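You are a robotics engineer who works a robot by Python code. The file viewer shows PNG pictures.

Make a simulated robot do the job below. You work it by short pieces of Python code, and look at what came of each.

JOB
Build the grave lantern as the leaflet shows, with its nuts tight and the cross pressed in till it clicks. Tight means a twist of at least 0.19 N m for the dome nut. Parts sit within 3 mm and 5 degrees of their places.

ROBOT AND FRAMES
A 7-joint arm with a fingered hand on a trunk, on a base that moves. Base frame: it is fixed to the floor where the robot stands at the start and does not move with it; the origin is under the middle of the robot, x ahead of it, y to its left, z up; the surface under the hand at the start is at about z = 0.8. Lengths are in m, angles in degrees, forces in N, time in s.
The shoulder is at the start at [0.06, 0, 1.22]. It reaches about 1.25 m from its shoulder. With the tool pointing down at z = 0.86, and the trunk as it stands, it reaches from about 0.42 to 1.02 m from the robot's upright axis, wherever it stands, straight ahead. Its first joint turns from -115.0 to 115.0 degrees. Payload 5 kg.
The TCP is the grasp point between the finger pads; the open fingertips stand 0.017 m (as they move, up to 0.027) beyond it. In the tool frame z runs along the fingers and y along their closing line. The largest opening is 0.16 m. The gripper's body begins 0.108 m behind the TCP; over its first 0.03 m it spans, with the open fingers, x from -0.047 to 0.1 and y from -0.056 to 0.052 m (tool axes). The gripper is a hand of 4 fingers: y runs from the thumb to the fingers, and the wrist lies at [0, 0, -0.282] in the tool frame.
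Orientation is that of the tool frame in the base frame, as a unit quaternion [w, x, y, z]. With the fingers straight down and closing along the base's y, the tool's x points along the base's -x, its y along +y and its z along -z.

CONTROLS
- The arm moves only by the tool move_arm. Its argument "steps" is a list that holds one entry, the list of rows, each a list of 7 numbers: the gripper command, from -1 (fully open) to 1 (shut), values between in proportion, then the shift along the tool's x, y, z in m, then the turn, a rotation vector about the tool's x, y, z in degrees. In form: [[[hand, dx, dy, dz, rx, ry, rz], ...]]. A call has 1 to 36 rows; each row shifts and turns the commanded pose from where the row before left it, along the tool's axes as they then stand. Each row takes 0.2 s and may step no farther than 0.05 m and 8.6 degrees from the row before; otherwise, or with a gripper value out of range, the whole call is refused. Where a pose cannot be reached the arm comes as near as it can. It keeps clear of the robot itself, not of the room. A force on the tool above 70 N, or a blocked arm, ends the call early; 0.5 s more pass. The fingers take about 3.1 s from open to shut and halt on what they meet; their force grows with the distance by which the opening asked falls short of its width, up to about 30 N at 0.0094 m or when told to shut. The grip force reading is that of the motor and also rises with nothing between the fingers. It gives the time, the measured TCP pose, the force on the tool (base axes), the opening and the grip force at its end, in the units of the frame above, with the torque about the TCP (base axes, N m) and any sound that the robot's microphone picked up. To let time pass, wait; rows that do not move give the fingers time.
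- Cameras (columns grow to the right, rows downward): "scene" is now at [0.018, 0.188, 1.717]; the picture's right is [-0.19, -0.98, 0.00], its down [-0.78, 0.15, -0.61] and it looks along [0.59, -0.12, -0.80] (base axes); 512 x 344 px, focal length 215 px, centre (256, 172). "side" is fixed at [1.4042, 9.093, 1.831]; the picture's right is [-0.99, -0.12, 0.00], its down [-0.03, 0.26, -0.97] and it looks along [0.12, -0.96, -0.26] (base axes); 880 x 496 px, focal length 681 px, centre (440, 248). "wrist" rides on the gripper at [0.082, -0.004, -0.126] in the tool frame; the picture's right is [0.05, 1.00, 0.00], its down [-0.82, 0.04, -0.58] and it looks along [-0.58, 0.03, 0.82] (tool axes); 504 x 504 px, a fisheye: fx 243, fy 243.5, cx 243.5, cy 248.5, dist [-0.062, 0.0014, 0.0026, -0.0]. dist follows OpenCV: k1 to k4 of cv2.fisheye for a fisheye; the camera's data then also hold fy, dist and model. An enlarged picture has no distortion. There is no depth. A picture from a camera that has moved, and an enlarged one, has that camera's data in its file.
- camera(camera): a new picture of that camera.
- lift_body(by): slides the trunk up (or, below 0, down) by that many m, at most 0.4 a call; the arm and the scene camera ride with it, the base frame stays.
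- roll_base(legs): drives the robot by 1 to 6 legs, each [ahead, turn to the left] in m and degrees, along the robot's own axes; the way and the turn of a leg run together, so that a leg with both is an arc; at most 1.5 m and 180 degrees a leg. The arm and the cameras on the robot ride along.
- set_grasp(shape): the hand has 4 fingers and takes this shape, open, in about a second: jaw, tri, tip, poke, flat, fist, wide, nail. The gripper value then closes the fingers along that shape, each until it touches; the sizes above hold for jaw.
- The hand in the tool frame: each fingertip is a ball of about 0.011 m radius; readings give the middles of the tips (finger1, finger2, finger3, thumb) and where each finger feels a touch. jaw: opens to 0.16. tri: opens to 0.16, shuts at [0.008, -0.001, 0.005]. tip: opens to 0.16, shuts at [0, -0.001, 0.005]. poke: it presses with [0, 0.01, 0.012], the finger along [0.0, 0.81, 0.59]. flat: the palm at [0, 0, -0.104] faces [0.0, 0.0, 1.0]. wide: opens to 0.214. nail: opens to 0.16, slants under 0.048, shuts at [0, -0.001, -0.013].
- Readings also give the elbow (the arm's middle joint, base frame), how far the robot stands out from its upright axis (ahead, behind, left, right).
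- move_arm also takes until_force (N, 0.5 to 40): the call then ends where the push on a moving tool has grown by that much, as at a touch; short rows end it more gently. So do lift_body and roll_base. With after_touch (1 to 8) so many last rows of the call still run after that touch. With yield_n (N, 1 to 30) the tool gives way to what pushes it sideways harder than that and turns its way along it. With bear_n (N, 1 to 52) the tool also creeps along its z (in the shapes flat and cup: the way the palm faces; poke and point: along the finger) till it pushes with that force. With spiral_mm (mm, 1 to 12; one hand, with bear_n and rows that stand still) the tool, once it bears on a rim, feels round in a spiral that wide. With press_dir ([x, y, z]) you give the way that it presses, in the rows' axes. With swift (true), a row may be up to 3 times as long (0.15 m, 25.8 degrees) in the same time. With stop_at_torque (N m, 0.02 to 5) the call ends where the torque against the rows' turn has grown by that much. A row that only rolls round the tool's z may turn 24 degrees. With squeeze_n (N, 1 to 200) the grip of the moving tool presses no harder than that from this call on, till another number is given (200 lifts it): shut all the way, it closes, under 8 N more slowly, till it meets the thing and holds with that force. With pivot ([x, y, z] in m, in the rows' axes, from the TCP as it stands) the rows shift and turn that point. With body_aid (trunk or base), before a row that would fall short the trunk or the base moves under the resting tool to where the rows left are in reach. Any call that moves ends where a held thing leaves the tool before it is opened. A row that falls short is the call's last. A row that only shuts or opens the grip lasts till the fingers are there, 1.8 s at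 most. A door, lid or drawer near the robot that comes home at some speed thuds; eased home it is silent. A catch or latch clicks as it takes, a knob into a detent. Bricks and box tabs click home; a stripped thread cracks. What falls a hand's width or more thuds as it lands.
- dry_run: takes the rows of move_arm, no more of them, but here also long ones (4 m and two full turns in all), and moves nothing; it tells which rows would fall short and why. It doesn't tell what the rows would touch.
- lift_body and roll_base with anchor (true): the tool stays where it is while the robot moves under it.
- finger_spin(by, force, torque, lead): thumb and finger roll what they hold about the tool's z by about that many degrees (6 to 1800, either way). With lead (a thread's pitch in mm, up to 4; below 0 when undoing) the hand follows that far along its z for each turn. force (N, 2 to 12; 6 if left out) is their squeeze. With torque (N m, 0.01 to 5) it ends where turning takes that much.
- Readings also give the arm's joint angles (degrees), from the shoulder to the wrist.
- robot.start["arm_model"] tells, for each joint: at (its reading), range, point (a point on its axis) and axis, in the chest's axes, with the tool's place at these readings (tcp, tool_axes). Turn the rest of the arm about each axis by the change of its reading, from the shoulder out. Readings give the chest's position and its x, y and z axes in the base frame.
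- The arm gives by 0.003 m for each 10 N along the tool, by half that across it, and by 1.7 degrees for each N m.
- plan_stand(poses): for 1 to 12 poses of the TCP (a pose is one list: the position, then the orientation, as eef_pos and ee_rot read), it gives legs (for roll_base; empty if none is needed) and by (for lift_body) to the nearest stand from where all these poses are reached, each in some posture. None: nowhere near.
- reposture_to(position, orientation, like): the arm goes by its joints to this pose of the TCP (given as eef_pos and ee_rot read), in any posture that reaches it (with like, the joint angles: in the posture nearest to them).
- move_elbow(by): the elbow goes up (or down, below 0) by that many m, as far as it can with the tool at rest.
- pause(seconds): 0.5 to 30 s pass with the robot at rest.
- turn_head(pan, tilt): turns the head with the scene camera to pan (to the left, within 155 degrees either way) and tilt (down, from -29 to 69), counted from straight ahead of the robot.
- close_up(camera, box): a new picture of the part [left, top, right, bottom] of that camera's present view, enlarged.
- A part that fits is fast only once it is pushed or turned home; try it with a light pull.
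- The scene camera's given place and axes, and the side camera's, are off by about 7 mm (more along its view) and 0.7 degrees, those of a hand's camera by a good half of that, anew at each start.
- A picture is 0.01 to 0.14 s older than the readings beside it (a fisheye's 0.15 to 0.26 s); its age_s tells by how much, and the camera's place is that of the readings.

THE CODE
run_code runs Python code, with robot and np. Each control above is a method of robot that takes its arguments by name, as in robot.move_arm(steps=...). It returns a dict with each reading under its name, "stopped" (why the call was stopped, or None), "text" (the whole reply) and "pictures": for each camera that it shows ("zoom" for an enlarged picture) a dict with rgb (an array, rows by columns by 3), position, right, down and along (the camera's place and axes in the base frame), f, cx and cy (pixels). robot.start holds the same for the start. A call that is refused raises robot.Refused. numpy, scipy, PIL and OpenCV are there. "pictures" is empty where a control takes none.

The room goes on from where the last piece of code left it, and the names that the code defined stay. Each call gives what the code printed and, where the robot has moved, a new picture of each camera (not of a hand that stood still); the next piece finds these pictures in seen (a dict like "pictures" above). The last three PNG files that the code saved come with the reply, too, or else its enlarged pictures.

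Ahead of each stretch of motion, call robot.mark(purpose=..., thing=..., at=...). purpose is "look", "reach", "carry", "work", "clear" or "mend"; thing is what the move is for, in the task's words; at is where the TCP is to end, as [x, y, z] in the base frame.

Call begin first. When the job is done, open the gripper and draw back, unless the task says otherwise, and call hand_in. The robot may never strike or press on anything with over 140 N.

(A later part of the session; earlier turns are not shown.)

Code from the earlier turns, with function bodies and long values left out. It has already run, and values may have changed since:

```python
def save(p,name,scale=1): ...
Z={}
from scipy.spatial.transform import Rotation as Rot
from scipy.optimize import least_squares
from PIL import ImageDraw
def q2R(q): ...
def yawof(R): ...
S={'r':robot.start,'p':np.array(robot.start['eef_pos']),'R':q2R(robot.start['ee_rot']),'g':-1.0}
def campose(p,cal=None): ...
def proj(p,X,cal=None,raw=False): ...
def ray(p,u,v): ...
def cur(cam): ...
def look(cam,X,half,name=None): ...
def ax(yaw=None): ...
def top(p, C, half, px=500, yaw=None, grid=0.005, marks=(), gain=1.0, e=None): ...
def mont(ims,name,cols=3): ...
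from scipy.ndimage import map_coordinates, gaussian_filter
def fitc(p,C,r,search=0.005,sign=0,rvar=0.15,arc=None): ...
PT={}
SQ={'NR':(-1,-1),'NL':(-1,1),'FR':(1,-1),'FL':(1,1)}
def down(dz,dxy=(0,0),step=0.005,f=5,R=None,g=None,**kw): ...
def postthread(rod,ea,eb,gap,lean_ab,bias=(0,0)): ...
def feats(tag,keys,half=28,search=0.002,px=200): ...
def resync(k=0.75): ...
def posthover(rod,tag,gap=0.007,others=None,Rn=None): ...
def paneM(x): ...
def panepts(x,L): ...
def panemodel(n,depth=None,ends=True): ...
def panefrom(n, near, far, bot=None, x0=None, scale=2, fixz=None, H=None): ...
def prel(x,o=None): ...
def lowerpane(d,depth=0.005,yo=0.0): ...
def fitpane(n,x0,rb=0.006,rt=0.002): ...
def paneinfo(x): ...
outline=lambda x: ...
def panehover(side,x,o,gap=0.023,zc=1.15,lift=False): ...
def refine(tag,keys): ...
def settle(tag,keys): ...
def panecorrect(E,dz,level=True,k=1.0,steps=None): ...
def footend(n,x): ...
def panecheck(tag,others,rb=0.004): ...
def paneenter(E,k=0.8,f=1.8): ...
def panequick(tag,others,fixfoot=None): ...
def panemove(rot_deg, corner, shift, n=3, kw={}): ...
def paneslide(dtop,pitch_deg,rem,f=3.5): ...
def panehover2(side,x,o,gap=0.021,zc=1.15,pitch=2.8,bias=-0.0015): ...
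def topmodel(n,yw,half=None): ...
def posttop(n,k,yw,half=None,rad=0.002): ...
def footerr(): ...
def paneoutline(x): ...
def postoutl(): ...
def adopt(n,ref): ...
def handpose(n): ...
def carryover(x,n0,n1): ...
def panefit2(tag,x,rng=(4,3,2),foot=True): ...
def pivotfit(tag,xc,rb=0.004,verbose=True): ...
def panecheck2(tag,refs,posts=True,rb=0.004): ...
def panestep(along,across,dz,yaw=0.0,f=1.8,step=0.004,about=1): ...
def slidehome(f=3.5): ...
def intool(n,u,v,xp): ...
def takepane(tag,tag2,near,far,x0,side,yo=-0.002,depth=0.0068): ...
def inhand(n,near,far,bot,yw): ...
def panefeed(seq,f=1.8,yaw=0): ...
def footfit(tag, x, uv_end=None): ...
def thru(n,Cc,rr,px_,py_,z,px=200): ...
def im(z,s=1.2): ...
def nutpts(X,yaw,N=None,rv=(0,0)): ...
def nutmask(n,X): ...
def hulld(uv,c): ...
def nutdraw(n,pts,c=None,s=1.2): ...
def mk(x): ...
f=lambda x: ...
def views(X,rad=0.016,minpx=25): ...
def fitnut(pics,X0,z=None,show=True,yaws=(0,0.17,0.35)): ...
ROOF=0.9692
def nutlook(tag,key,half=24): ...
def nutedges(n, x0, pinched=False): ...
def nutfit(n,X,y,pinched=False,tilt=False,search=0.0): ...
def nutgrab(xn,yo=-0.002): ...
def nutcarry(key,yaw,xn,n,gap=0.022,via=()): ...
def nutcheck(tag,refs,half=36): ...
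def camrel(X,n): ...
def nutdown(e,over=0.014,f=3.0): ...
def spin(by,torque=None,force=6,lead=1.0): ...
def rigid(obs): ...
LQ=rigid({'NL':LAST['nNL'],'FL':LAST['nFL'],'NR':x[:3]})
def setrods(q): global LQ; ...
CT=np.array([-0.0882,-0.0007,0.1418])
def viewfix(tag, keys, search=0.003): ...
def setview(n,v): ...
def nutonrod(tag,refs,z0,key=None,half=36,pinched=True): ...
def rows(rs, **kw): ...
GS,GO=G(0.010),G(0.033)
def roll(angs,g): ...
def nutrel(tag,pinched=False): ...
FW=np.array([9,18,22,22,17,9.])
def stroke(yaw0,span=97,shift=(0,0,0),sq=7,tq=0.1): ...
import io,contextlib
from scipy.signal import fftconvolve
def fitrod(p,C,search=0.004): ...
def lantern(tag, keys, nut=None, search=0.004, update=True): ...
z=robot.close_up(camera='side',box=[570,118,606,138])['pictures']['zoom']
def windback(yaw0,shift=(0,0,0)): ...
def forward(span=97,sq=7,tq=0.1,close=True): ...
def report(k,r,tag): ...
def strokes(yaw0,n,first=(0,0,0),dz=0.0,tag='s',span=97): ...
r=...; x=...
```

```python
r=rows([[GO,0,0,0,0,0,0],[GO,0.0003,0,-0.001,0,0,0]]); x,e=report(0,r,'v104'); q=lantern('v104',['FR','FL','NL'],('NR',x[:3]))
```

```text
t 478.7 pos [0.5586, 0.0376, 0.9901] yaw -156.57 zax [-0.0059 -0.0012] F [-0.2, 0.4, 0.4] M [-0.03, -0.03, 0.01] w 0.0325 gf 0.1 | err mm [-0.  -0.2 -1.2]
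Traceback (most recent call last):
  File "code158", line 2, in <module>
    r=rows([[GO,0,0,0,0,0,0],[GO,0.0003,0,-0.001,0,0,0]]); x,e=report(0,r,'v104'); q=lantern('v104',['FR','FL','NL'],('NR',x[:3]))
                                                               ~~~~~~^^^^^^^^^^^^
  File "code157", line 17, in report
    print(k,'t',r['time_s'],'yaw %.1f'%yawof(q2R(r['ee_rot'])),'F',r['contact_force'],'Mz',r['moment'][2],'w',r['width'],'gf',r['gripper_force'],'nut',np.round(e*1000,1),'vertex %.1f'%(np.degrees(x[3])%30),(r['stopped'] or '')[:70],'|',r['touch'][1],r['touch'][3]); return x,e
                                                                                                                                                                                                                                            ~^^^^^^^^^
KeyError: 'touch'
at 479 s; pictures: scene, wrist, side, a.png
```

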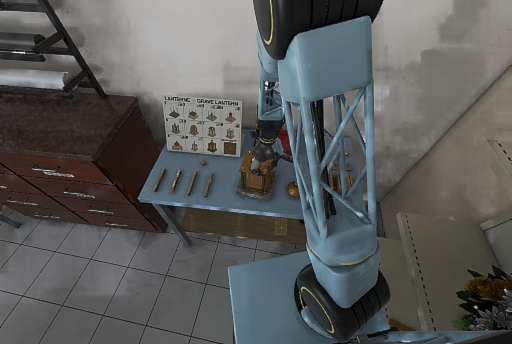

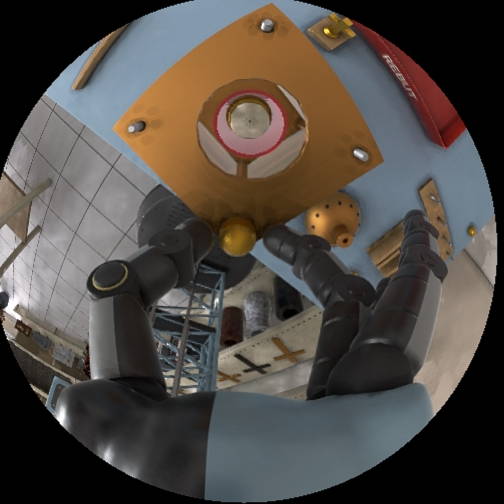

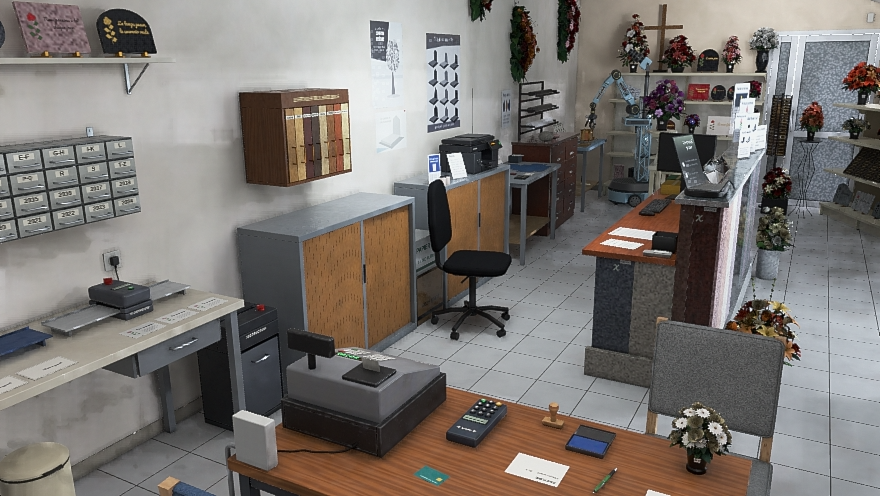

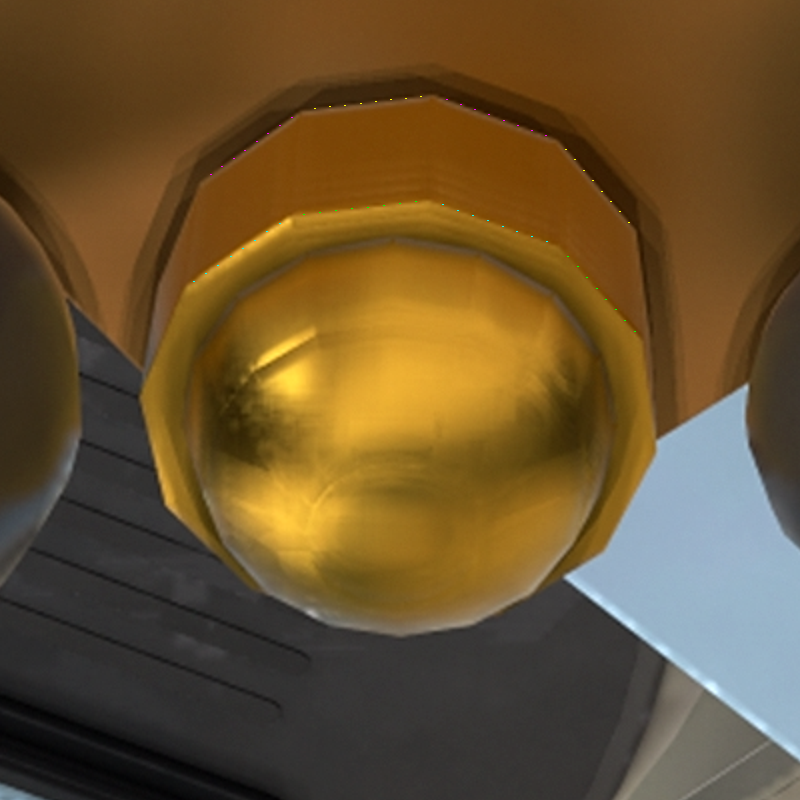

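```python
def report(k,r,tag):
    with contextlib.redirect_stdout(io.StringIO()): x,e=nutrel(tag+'x'+str(k),r['gripper_force']>1)
    T=r.get('touch') or [None]*4
    print(k,'t',r['time_s'],'yaw %.1f'%yawof(q2R(r['ee_rot'])),'F',r['contact_force'],'Mz',r['moment'][2],'w',r['width'],'gf',r['gripper_force'],'nut',np.round(e*1000,1),'vertex %.1f'%(np.degrees(x[3])%30),(r['stopped'] or '')[:70],'|',T); return x,e
x,e=report(0,S['r'],'v104'); q=lantern('v104',['FR','FL','NL'],('NR',x[:3]))
roofrel=campose(Z['v104x0_n'])[0][2]-(ROOF+q[3]); print('roof under camera mm',roofrel*1000)
if roofrel>0.1458:
    r,ok=forward(); x,e=report(1,r,'v104')
```

```text
0 t 478.7 yaw -156.6 F [-0.2, 0.4, 0.4] Mz 0.01 w 0.0325 gf 0.1 nut [-0.6 -0.3  0.5] vertex 18.8  | [None, None, None, None]
lantern from ['FR', 'FL', 'NL'] centre [0.6245 0.0614] yaw -25.85 dz 1.6 mm worst 1.1
   nut base over roof 4.49 mm
roof under camera mm 146.27083647598616
t 479.8 pos [0.5585, 0.0378, 0.9897] yaw -156.57 zax [-0.0078 -0.0016] F [-1.0, 0.5, 0.2] M [0.0, -0.05, 0.01] w 0.0217 gf 7.2 | err mm [-0.1  0.  -1.6]
   >> mean force: [-0.33, 0.43, 0.17]
   >> touch: [-, [0.0, 0.0106, 0.0058], -, [0.0008, -0.0122, 0.0052]]
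t 481.5 pos [0.5573, 0.0371, 0.9899] yaw 105.85 zax [-0.0096  0.0072] F [-0.8, -4.7, 0.9] M [-0.01, -0.04, -0.01] w 0.02 gf 7.8 | err mm [-1.3 -0.7 -1.4]
   >> touch: [-, [-0.001, 0.0131, 0.006], -, [0.0009, -0.011, 0.0061]]
1 t 481.5 yaw 105.8 F [-0.8, -4.7, 0.9] Mz -0.01 w 0.02 gf 7.8 nut [0.9 1.4 1.3] vertex 12.7  | [None, [-0.001, 0.0131, 0.006], None, [0.0009, -0.011, 0.0061]]
at 481 s; pictures: scene, wrist, side, b.png, a.png
```

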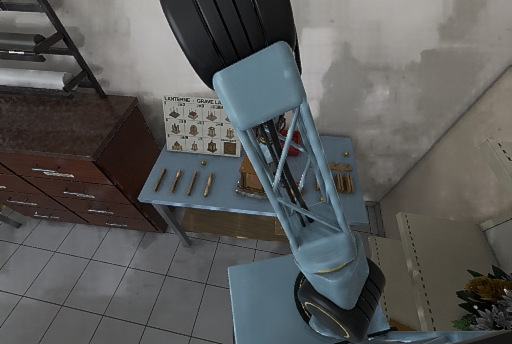

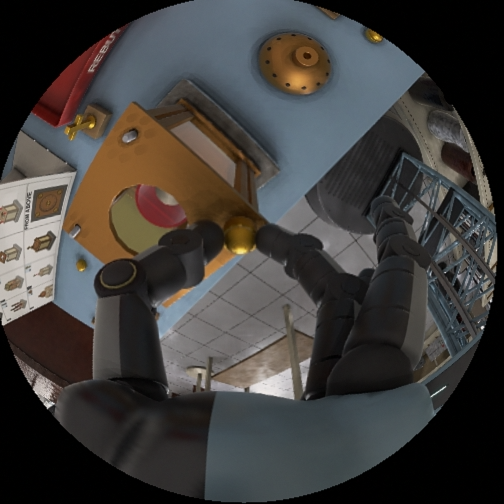

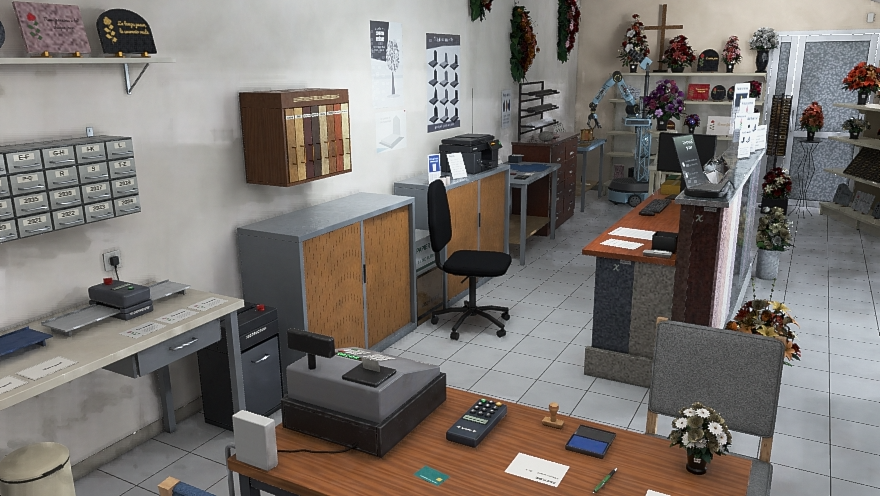

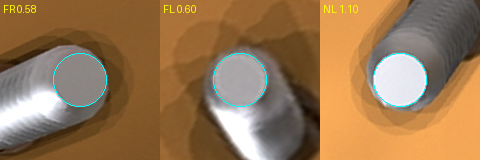

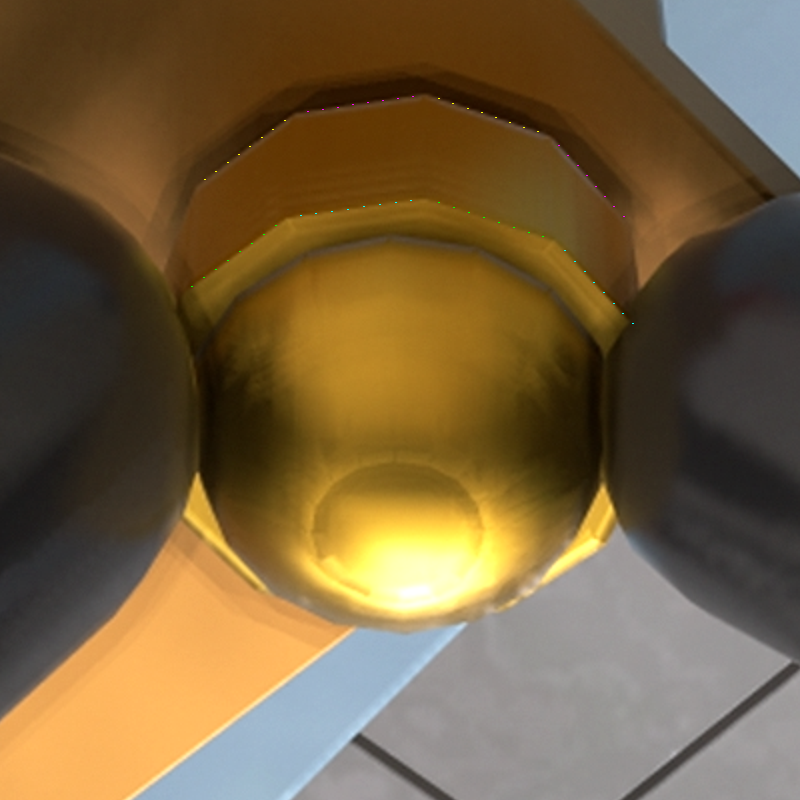

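```python
r,x,e=strokes(-157,7,tag='v105')
```

```text
0 t 488.2 yaw 105.7 F [-0.1, -1.0, -0.3] Mz 0.07 w 0.02 gf 6.6 nut [0.6 1.1 1.1] vertex 12.1  | [None, [0.0005, 0.0117, 0.0063], None, [0.0011, -0.0112, 0.0061]]
1 t 493.7 yaw 105.4 F [-2.1, -3.9, 3.2] Mz -0.02 w 0.0217 gf 7.0 nut [0.2 1.2 2.5] vertex 13.9  | [None, [0.0014, 0.0129, 0.0071], None, [-0.0006, -0.0114, 0.0071]]
2 t 500.4 yaw 105.7 F [-2.7, -2.7, 5.3] Mz 0.0 w 0.0189 gf 5.1 nut [-0.1  1.4  3.8] vertex 10.8  | [None, [0.0023, 0.0132, 0.0095], None, [-0.0018, -0.0112, 0.0091]]
3 t 507.2 yaw 105.4 F [-3.5, -10.0, 5.5] Mz 0.11 w 0.0197 gf 7.8 nut [-2.2  1.3  2.7] vertex 6.1  | [None, [-0.0018, 0.0129, 0.0086], None, [-0.0031, -0.0111, 0.0091]]
at 507 s; pictures: scene, wrist, side, a.png
```

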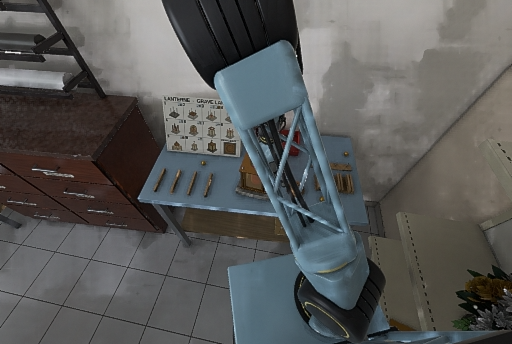

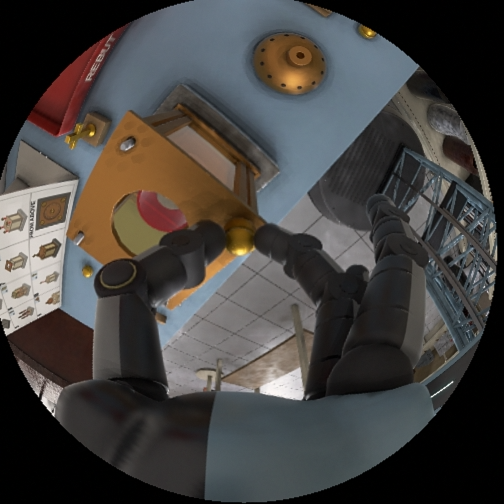

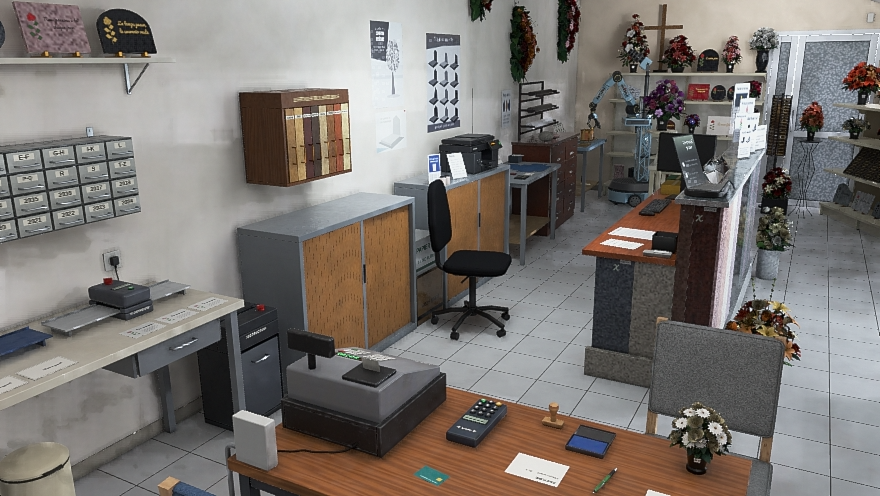

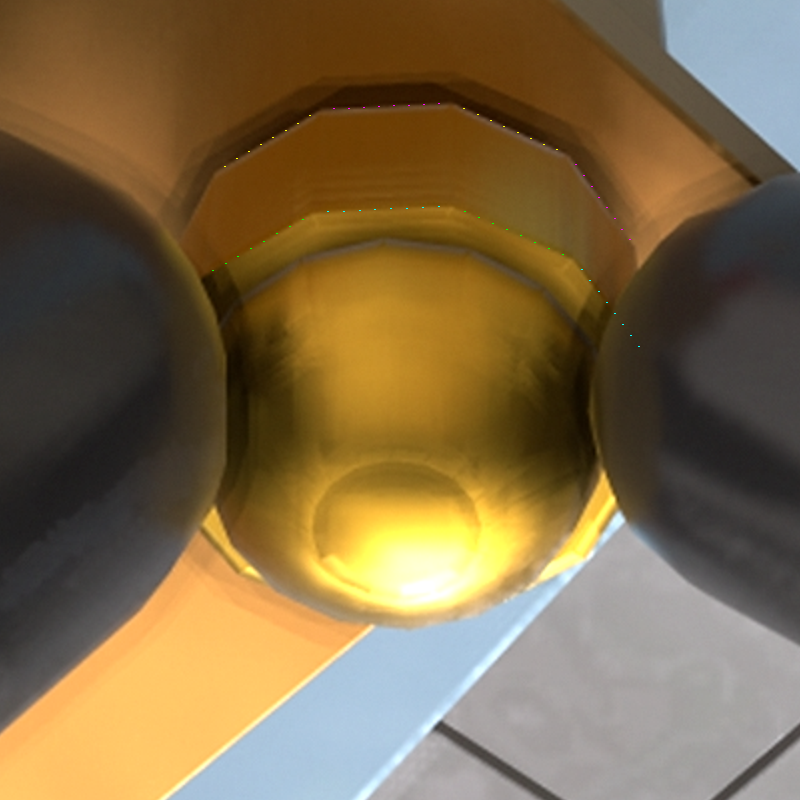

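```python
print(S['r']['text'])
for k in range(4):
    rd=Z['v105x%d_n'%k]['rd']; print(k,rd['eef_pos'],np.round(q2R(rd['ee_rot']).as_matrix()[:2,2],4),rd['moment'],rd['elbow'])
q=lantern('v105',['FR','FL','NL'],('NR',x[:3]),update=False)
z=robot.close_up(camera='side',box=[570,118,606,138])['pictures']['zoom']; save(z,'c.png',1.5)
```

```text
time_s: 507.2
eef_pos: [0.5581, 0.035, 0.9922]
ee_rot: [0.002, 0.795, -0.606, -0.002]
contact_force: [-3.5, -10.0, 5.5]
moment: [-0.09, 0.11, 0.11]
width: 0.0197
gripper_force: 7.8
shape: tip
fingertips: [[0.0299, 0.0949, 0.0048], [0.0002, 0.0197, 0.0066], [-0.0297, 0.0953, 0.0041], [0.0001, -0.0192, 0.003]]
touch: [-, [-0.0018, 0.0129, 0.0086], -, [-0.0031, -0.0111, 0.0091]]
joint angles: [-40.5, 31.0, -43.1, 127.3, 37.2, 35.4, 134.4]
elbow: [0.2949, 0.1637, 1.6309]
joints allow a turn about the tool's z of: [60.0, -360.0]
trunk travel left (down, up): [-0.575, 0.415]
robot x, y, heading: [-0.0035, 0.0003, 0.2]
stands out: [0.637, 0.31, 0.35, 0.35]
chest position: [-0.0002, 0.0002, 1.2191]
chest axes: [[1.0, -0.0004, 0.0001], [0.0004, 1.0, 0.0001], [-0.0001, -0.0001, 1.0]]
head pan, tilt: [-11.1, 52.7]
0 [0.5582, 0.0377, 0.9891] [-0.0076  0.0032] [0.03, 0.0, 0.07] [0.2985, 0.1623, 1.6324]
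1 [0.5566, 0.0368, 0.9906] [-0.0056 -0.0008] [0.0, 0.02, -0.02] [0.2967, 0.1657, 1.6316]
2 [0.5569, 0.0376, 0.9933] [-0.0024 -0.0032] [0.0, 0.03, 0.0] [0.2926, 0.1644, 1.632]
3 [0.5581, 0.035, 0.9922] [-0.0056 -0.0008] [-0.09, 0.11, 0.11] [0.2949, 0.1637, 1.6309]
lantern from ['FR', 'FL', 'NL'] centre [0.6249 0.0603] yaw -26.25 dz -0.6 mm worst 1.1
   nut base over roof 5.15 mm
at 507 s; pictures: b.png, c.png
```

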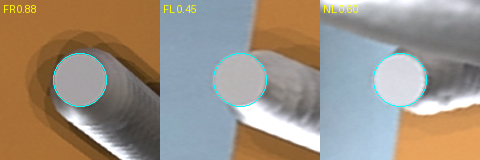

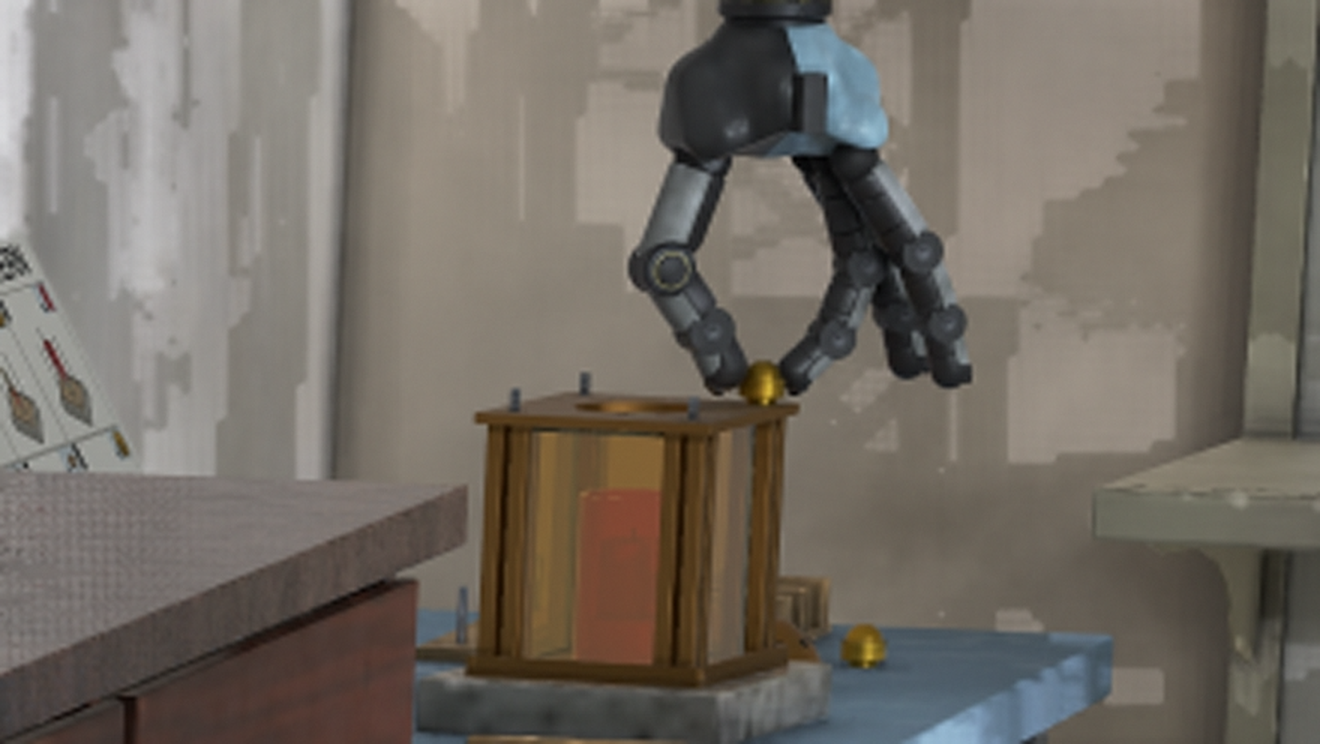

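```python
def status(tag,key,refs):
    x,e=report(0,S['r'],tag); q=lantern(tag,refs,(key,x[:3])); rr=campose(Z[tag+'x0_n'])[0][2]-(ROOF+q[3]); print('   roof under camera mm %.1f'%(rr*1000),'tilt',np.round(q2R(S['r']['ee_rot']).as_matrix()[:2,2],4)); return x,e,rr
r=windback(-157,(0.00065,0.001,0.0023)); x,e,rr=status('v106','NR',['FR','FL','NL'])
```

```text
t 511.4 pos [0.5556, 0.0364, 0.988] yaw -157.04 zax [-0.0102 -0.    ] F [-4.1, -3.5, 0.9] M [-0.19, 0.28, -0.2] w 0.0338 gf 0.1 | err mm [-2.2 -0.5 -1. ]
0 t 511.4 yaw -157.0 F [-4.1, -3.5, 0.9] Mz -0.2 w 0.0338 gf 0.1 nut [ 2.3 -1.3 -1.1] vertex 7.4  | [None, None, None, None]
lantern from ['FR', 'FL', 'NL'] centre [0.6242 0.0597] yaw -25.96 dz -0.3 mm worst 0.6
   nut base over roof 3.67 mm
   roof under camera mm 143.6 tilt [-0.0102 -0.    ]
at 511 s; pictures: scene, wrist, side, a.png, b.png
```

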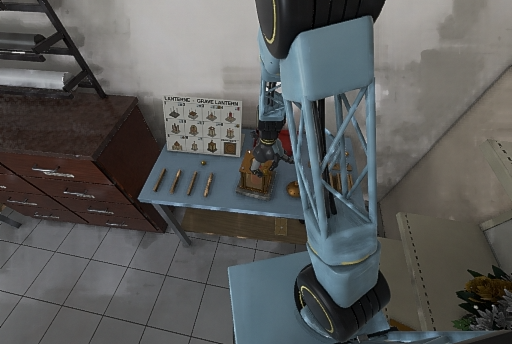

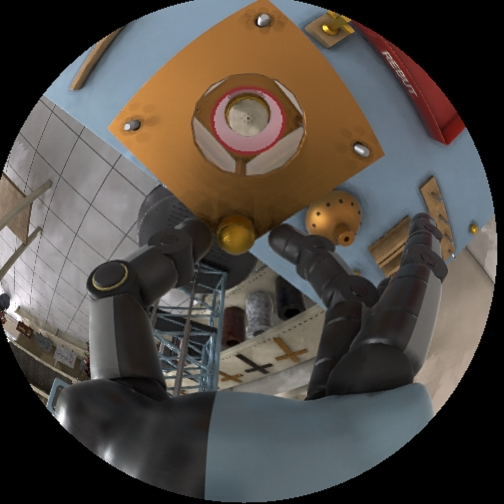

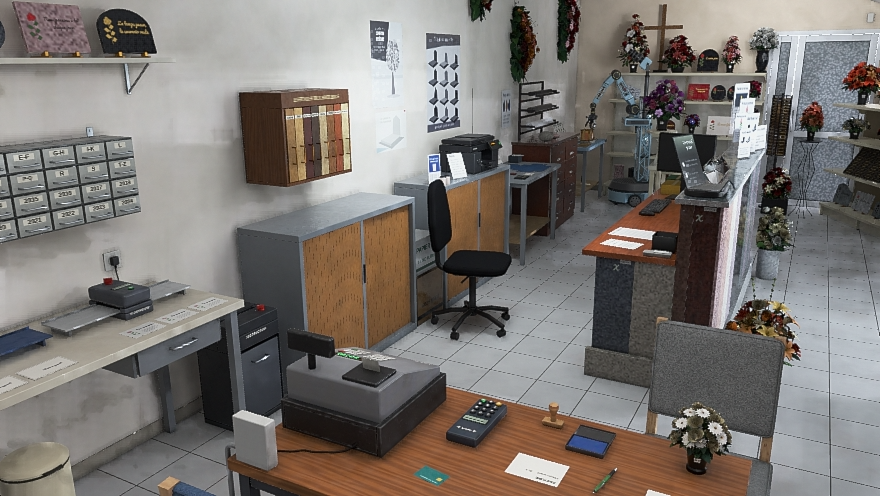

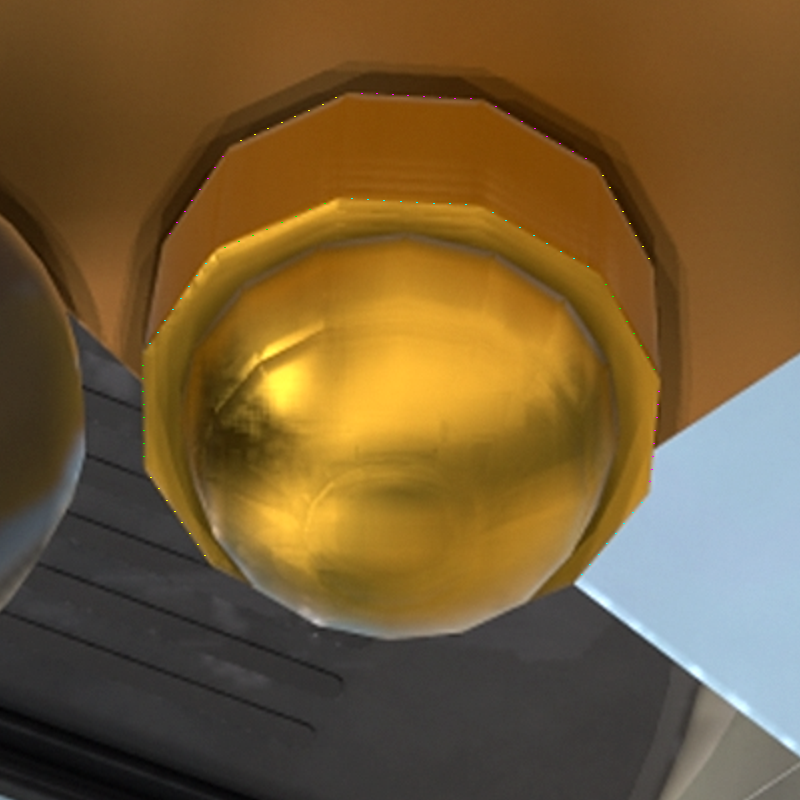

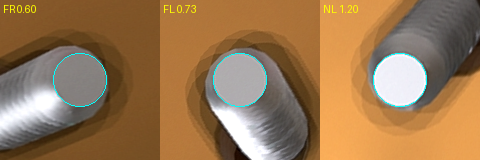

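```python
r=rows([[GO,0.0008,-0.0004,-0.0012,0,0,0],[GO,0.0009,-0.0005,-0.0005,0,0,0],[GO,0,0,0,0,0,0],[GO,0,0,0,0,0,0]]); x,e,rr=status('v107','NR',['FR','FL','NL'])
```

```text
t 512.3 pos [0.5582, 0.0381, 0.9902] yaw -157.40 zax [-0.0063  0.0008] F [0.3, 1.0, 0.8] M [-0.02, -0.03, -0.02] w 0.0335 gf 0.0 | err mm [-0.8 -0.3 -0.5]
   >> mean force: [0.14, 0.16, 0.23]
0 t 512.3 yaw -157.4 F [0.3, 1.0, 0.8] Mz -0.02 w 0.0335 gf 0.0 nut [-1.   0.6  0.2] vertex 7.3  | [None, None, None, None]
lantern from ['FR', 'FL', 'NL'] centre [0.625  0.0601] yaw -25.92 dz 0.8 mm worst 0.5
   nut base over roof 3.92 mm
   roof under camera mm 145.4 tilt [-0.0063  0.0008]
at 512 s; pictures: scene, wrist, side, a.png, b.png
```

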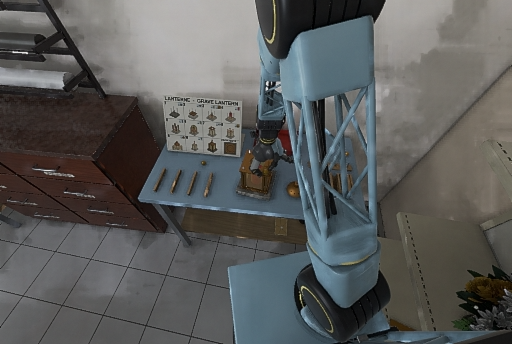

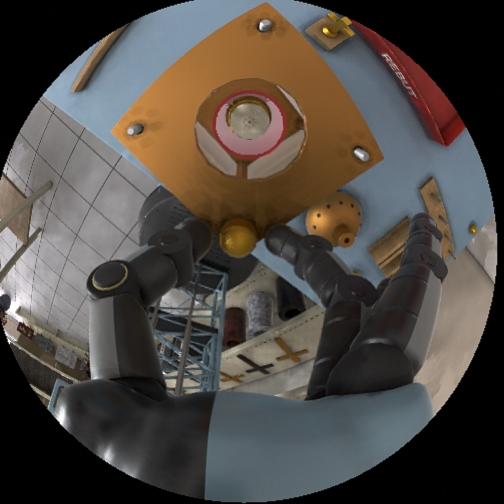

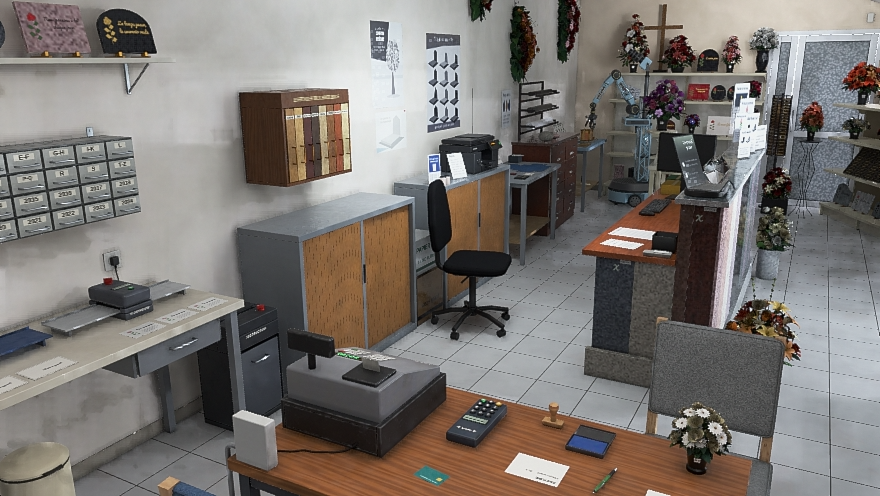

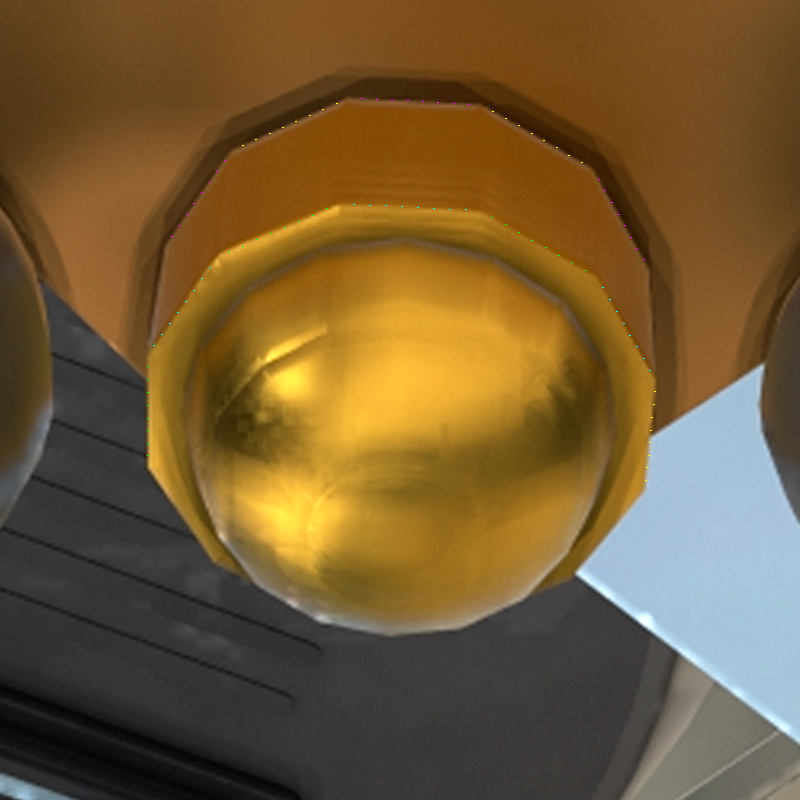

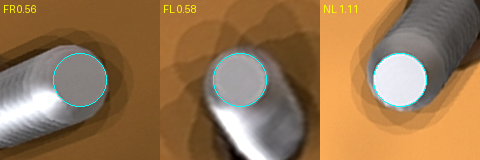

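```python
r=rows([[1.0,0,0,0,0,0,0]],squeeze_n=16); x,e=report(0,r,'v108')
if np.linalg.norm(r['contact_force'])<9:
    r=rows(roll([2]*20,1.0),stop_at_torque=0.25); x,e=report(1,r,'v108')
```

```text
t 513.9 pos [0.5599, 0.0389, 0.9893] yaw -157.40 zax [-0.0067  0.0027] F [0.8, 2.7, 0.5] M [0.01, -0.03, 0.0] w 0.0199 gf 16.0 | err mm [ 0.9  0.5 -1.4]
   >> mean force: [0.22, 0.9, 0.07]
   >> touch: [-, [-0.0029, 0.0118, 0.006], -, [-0.0024, -0.013, 0.0046]]
0 t 513.9 yaw -157.4 F [0.8, 2.7, 0.5] Mz 0.0 w 0.0199 gf 16.0 nut [-1.   0.5  0.4] vertex 7.3  | [None, [-0.0029, 0.0118, 0.006], None, [-0.0024, -0.013, 0.0046]]
t 519.6 pos [0.5584, 0.0373, 0.9924] yaw 162.87 zax [-0.0079  0.0012] F [2.4, 0.2, 5.9] M [0.0, 0.0, 0.05] w 0.02 gf 5.9 | err mm [-0.6 -1.1  1.7]
   >> touch: [-, [-0.0021, 0.0134, 0.0092], -, [-0.0009, -0.0122, 0.0089]]
1 t 519.6 yaw 162.9 F [2.4, 0.2, 5.9] Mz 0.05 w 0.02 gf 5.9 nut [-0.6  0.8  3.4] vertex 6.7  | [None, [-0.0021, 0.0134, 0.0092], None, [-0.0009, -0.0122, 0.0089]]
at 520 s; pictures: scene, wrist, side, a.png
```

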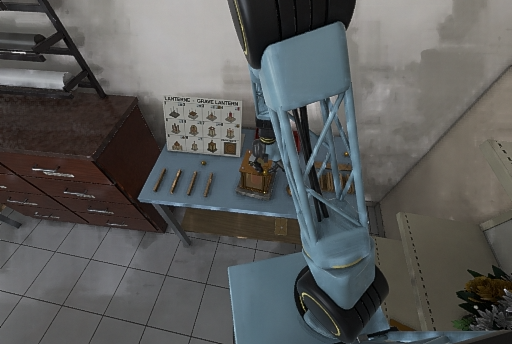

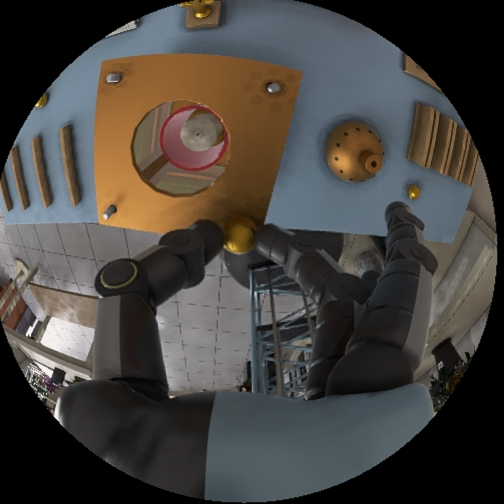

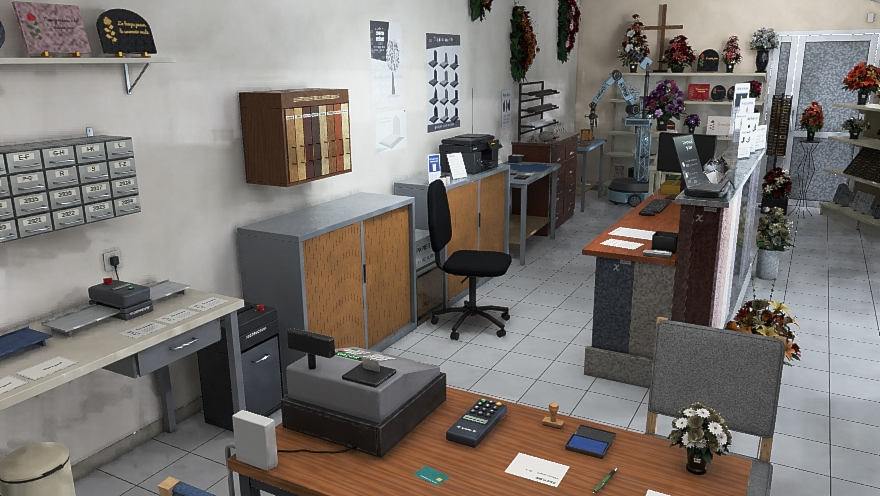

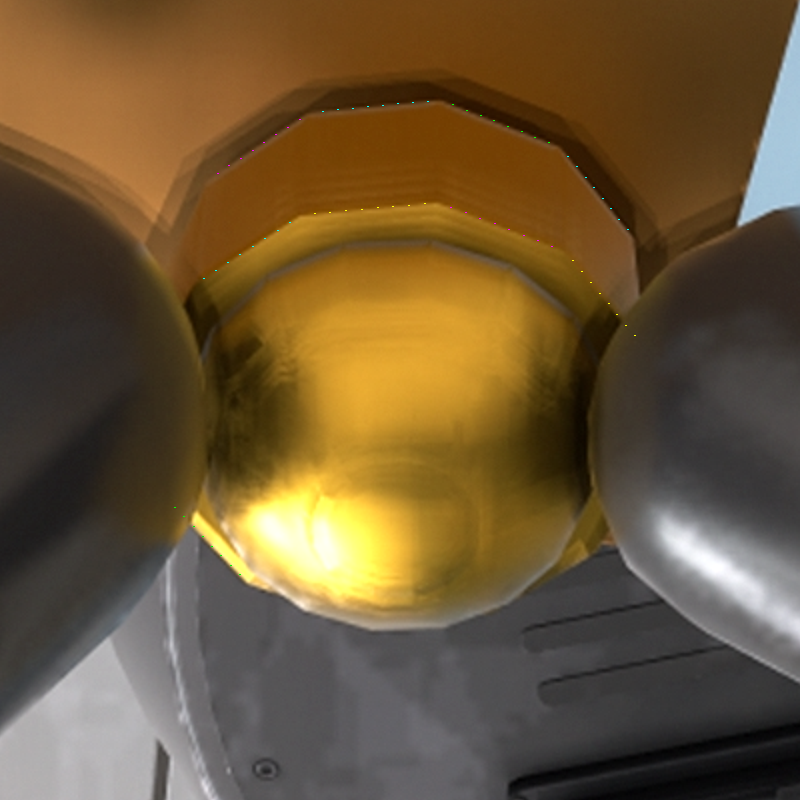

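```python
def domephase(n,pinched=True):
    R=q2R(Z[n]['rd']['ee_rot']); X=campose(Z[n])[0]+R.apply(CT)
    with contextlib.redirect_stdout(io.StringIO()): x,i=nutfit(n,X,0.0,pinched=pinched,search=0.004)
    o=campose(Z[n])[0]-x[:3]; az=np.arctan2(o[1],o[0]); g=np.asarray(Z[n]['rgb']).astype(float); b=g[...,2]/(g[...,0]+20); b=gaussian_filter(b,0.6)
    th=az+np.radians(np.arange(-42,42.1,0.5)); rs=np.arange(0.0094,0.0113,0.00002)
    Pn=x[:3]+np.stack([rs[None]*np.cos(th)[:,None],rs[None]*np.sin(th)[:,None],np.full((len(th),len(rs)),0.0102)],-1); uv=proj(Z[n],Pn.reshape(-1,3))-0.5
    v=map_coordinates(b,[uv[:,1],uv[:,0]],order=1).reshape(len(th),len(rs)); rr=rs[v.argmax(1)]; out=[]
    for N in(16,):
        best=[]
        for ph in np.arange(0,360/N,0.25):
            d=(th-np.radians(ph))%(2*np.pi/N)-np.pi/N; base=0.0104*np.cos(np.pi/N)/np.cos(d); Am=np.c_[np.ones(len(th)),np.cos(th),np.sin(th)]; res=rr-base; res=res-Am@np.linalg.lstsq(Am,res,rcond=None)[0]; best.append((np.mean(np.abs(res)),ph))
        e,ph=min(best); 
    v12=np.degrees(x[3])%30
    cands=[v12+30*k for k in range(3)]
    print(n,'12-gon %.1f'%v12,'16-gon %.1f'%ph,'fit %.3f/%.3f mm'%(e*1000,max(best)[0]*1000),'diffs',[round((ph-c+11.25)%22.5-11.25,1) for c in cands]); return x
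for n in['v100_n','v101_n','v104x0_n','v104x1_n','v105x0_n','v105x1_n','v105x2_n','v105x3_n','v106x0_n','v107x0_n','v108x0_n','v108x1_n']: domephase(n)
```

```text
v100_n 12-gon 19.4 16-gon 4.5 fit 0.018/0.100 mm diffs [np.float64(7.6), np.float64(0.1), np.float64(-7.4)]
v101_n 12-gon 19.5 16-gon 4.5 fit 0.020/0.102 mm diffs [np.float64(7.5), np.float64(0.0), np.float64(-7.5)]
v104x0_n 12-gon 18.8 16-gon 4.0 fit 0.018/0.104 mm diffs [np.float64(7.7), np.float64(0.2), np.float64(-7.3)]
v104x1_n 12-gon 12.4 16-gon 20.2 fit 0.021/0.100 mm diffs [np.float64(7.9), np.float64(0.4), np.float64(-7.1)]
v105x0_n 12-gon 12.2 16-gon 19.8 fit 0.019/0.101 mm diffs [np.float64(7.5), np.float64(0.0), np.float64(-7.5)]
v105x1_n 12-gon 14.0 16-gon 6.8 fit 0.017/0.099 mm diffs [np.float64(-7.2), np.float64(7.8), np.float64(0.3)]
v105x2_n 12-gon 10.7 16-gon 3.2 fit 0.022/0.098 mm diffs [np.float64(-7.5), np.float64(7.5), np.float64(0.0)]
v105x3_n 12-gon 6.1 16-gon 21.5 fit 0.021/0.103 mm diffs [np.float64(-7.1), np.float64(7.9), np.float64(0.4)]
v106x0_n 12-gon 7.4 16-gon 0.0 fit 0.018/0.096 mm diffs [np.float64(-7.4), np.float64(7.6), np.float64(0.1)]
v107x0_n 12-gon 7.5 16-gon 0.0 fit 0.020/0.098 mm diffs [np.float64(-7.5), np.float64(7.5), np.float64(0.0)]
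v108x0_n 12-gon 7.3 16-gon 0.2 fit 0.019/0.097 mm diffs [np.float64(-7.1), np.float64(7.9), np.float64(0.4)]
v108x1_n 12-gon 6.6 16-gon 22.0 fit 0.020/0.104 mm diffs [np.float64(-7.1), np.float64(7.9), np.float64(0.4)]
at 520 s; pictures: none, as the robot has not moved
```

```python
r=rows([[GO,0,0,0,0,0,0]]); 
S['p']=np.array(r['eef_pos'])
r=down(0.006,dxy=tuple(S['R'].apply([-0.0004,0.0004,0])[:2]),step=0.001,f=1.8)
x,e,rr=status('v109','NR',['FR','FL','NL'])
```

```text
t 522.1 pos [0.5586, 0.0372, 0.9929] yaw 162.87 zax [-0.0079  0.0012] F [0.7, -0.7, -0.9] M [0.03, -0.01, 0.0] w 0.0337 gf 0.1 | err mm [-0.4 -1.2  2.2]
   >> mean force: [0.21, -0.22, 0.82]
t 523.5 pos [0.5583, 0.0382, 0.9884] yaw 162.86 zax [-0.0076  0.0032] F [-0.5, 0.0, 0.5] M [-0.01, 0.0, -0.03] w 0.0344 gf 0.0 | err mm [0.2 1.3 0. ]
   >> touch: [-, -, -, [0.0044, -0.0332, 0.0196]]
   >> stopped in row 5: the force on the tool changed by as much as was asked; the commanded pose now lies on the row's line, as far along as the tool got
0 t 523.5 yaw 162.9 F [-0.5, 0.0, 0.5] Mz -0.03 w 0.0344 gf 0.0 nut [-0.1  1.9  0.1] vertex 7.4 stopped in row 5: the force on the tool changed by as much as was aske | [None, None, None, [0.0044, -0.0332, 0.0196]]
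lantern from ['FR', 'FL', 'NL'] centre [0.6229 0.0618] yaw -25.78 dz 0.0 mm worst 0.7
   nut base over roof 3.81 mm
   roof under camera mm 145.0 tilt [-0.0076  0.0032]
at 524 s; pictures: scene, wrist, side, a.png, b.png
```

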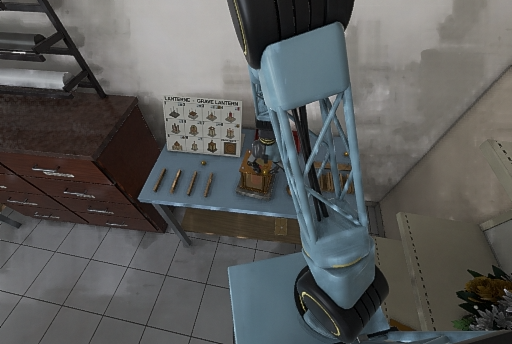

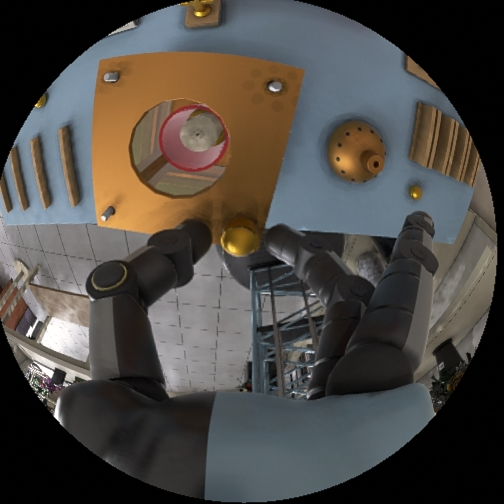

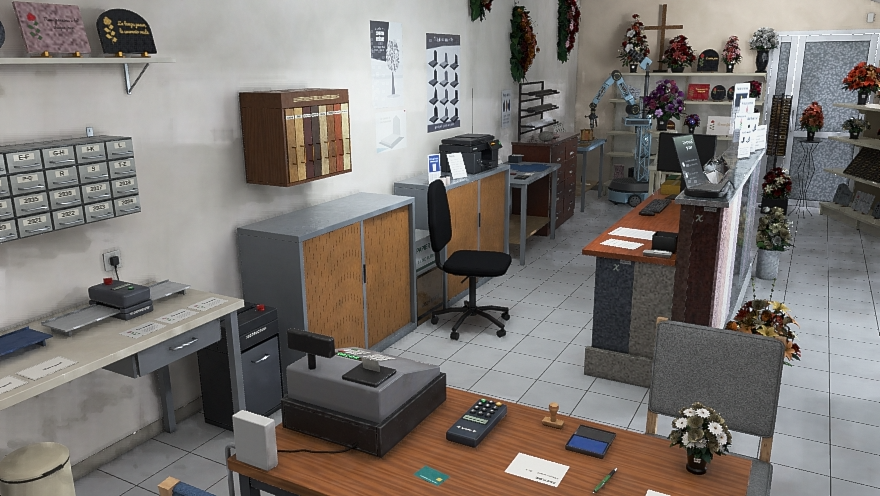

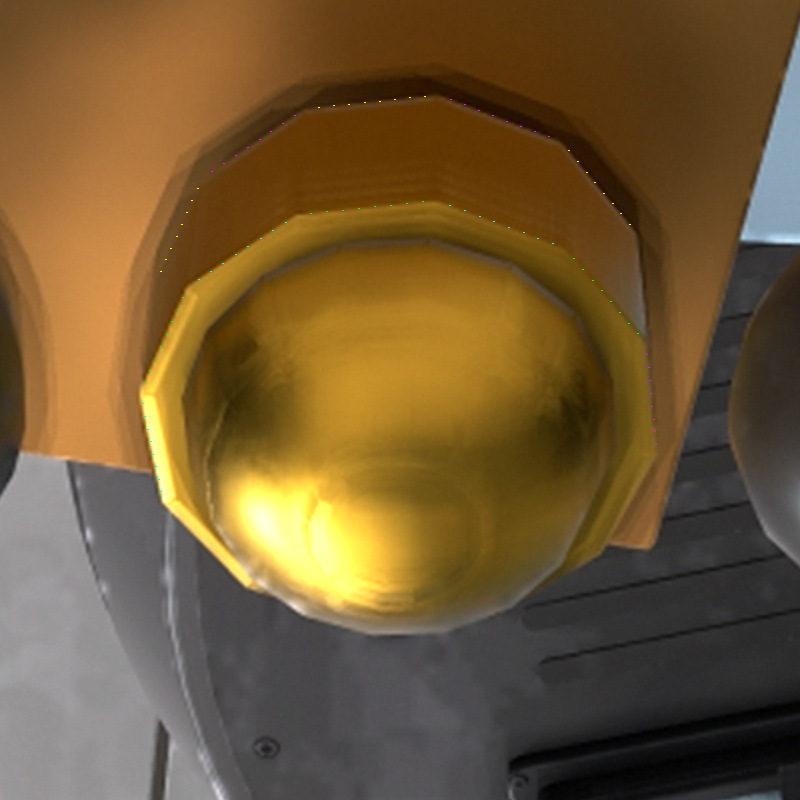

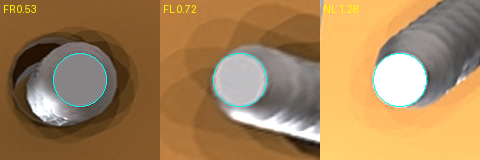

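```python
def tighten(goal=0.27,step=3.0,n=7):
    for k in range(n):
        with contextlib.redirect_stdout(io.StringIO()): r=rows(roll([step/2,step/2],1.0),stop_at_torque=0.25)
        T=r.get('touch') or [None]*4
        print(k,'yaw %.1f'%yawof(q2R(r['ee_rot'])),'z',r['eef_pos'][2],'F',r['contact_force'],'M',r['moment'],'gf',r['gripper_force'],'w',r['width'],T,(r['stopped'] or '')[:60], [l for l in r['text'].split('\n') if 'sound' in l or 'crack' in l])
        if r['stopped'] or r['moment'][2]>=goal or r['gripper_force']<12 or np.linalg.norm(r['contact_force'])>14: break
    return r
r=rows([[GO,0,0.0011,0,0,0,0],[1.0,0,0,0,0,0,0]],squeeze_n=200); print(r['fingertips'])
if not r['stopped'] and np.linalg.norm(r['contact_force'])<10: r=tighten()
x,e=report(1,S['r'],'v110'); domephase('v110x1_n');
```

```text
t 525.3 pos [0.5582, 0.037, 0.9877] yaw 162.86 zax [-0.0056  0.0029] F [4.3, -0.6, 1.7] M [0.07, -0.03, 0.01] w 0.0175 gf 30.1 | err mm [ 0.4  1.1 -0.7]
   >> touch: [-, [-0.0019, 0.0114, 0.0058], -, [-0.0024, -0.0132, 0.0052]]
[[0.0304, 0.1098, -0.0031], [0.0004, 0.0167, 0.0048], [-0.0302, 0.1118, -0.0055], [0.0003, -0.0179, 0.0025]]
0 yaw 160.3 z 0.9919 F [9.7, -5.8, 7.6] M [-0.19, -0.03, 0.11] gf 28.8 w 0.0169 [None, [-0.0028, 0.0109, 0.0114], None, [-0.003, -0.0096, 0.0044]]  []
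1 yaw 157.3 z 0.9921 F [10.1, -5.2, 8.2] M [-0.18, -0.05, 0.1] gf 28.4 w 0.0164 [None, [-0.0045, 0.0104, 0.0121], None, [-0.0032, -0.0087, 0.0035]]  []
1 t 526.9 yaw 157.3 F [10.1, -5.2, 8.2] Mz 0.1 w 0.0164 gf 28.4 nut [-5.   0.5  3.3] vertex 9.2  | [None, [-0.0045, 0.0104, 0.0121], None, [-0.0032, -0.0087, 0.0035]]
v110x1_n 12-gon 9.1 16-gon 3.8 fit 0.330/0.366 mm diffs [np.float64(-5.3), np.float64(9.7), np.float64(2.2)]
at 527 s; pictures: scene, wrist, side, a.png
```

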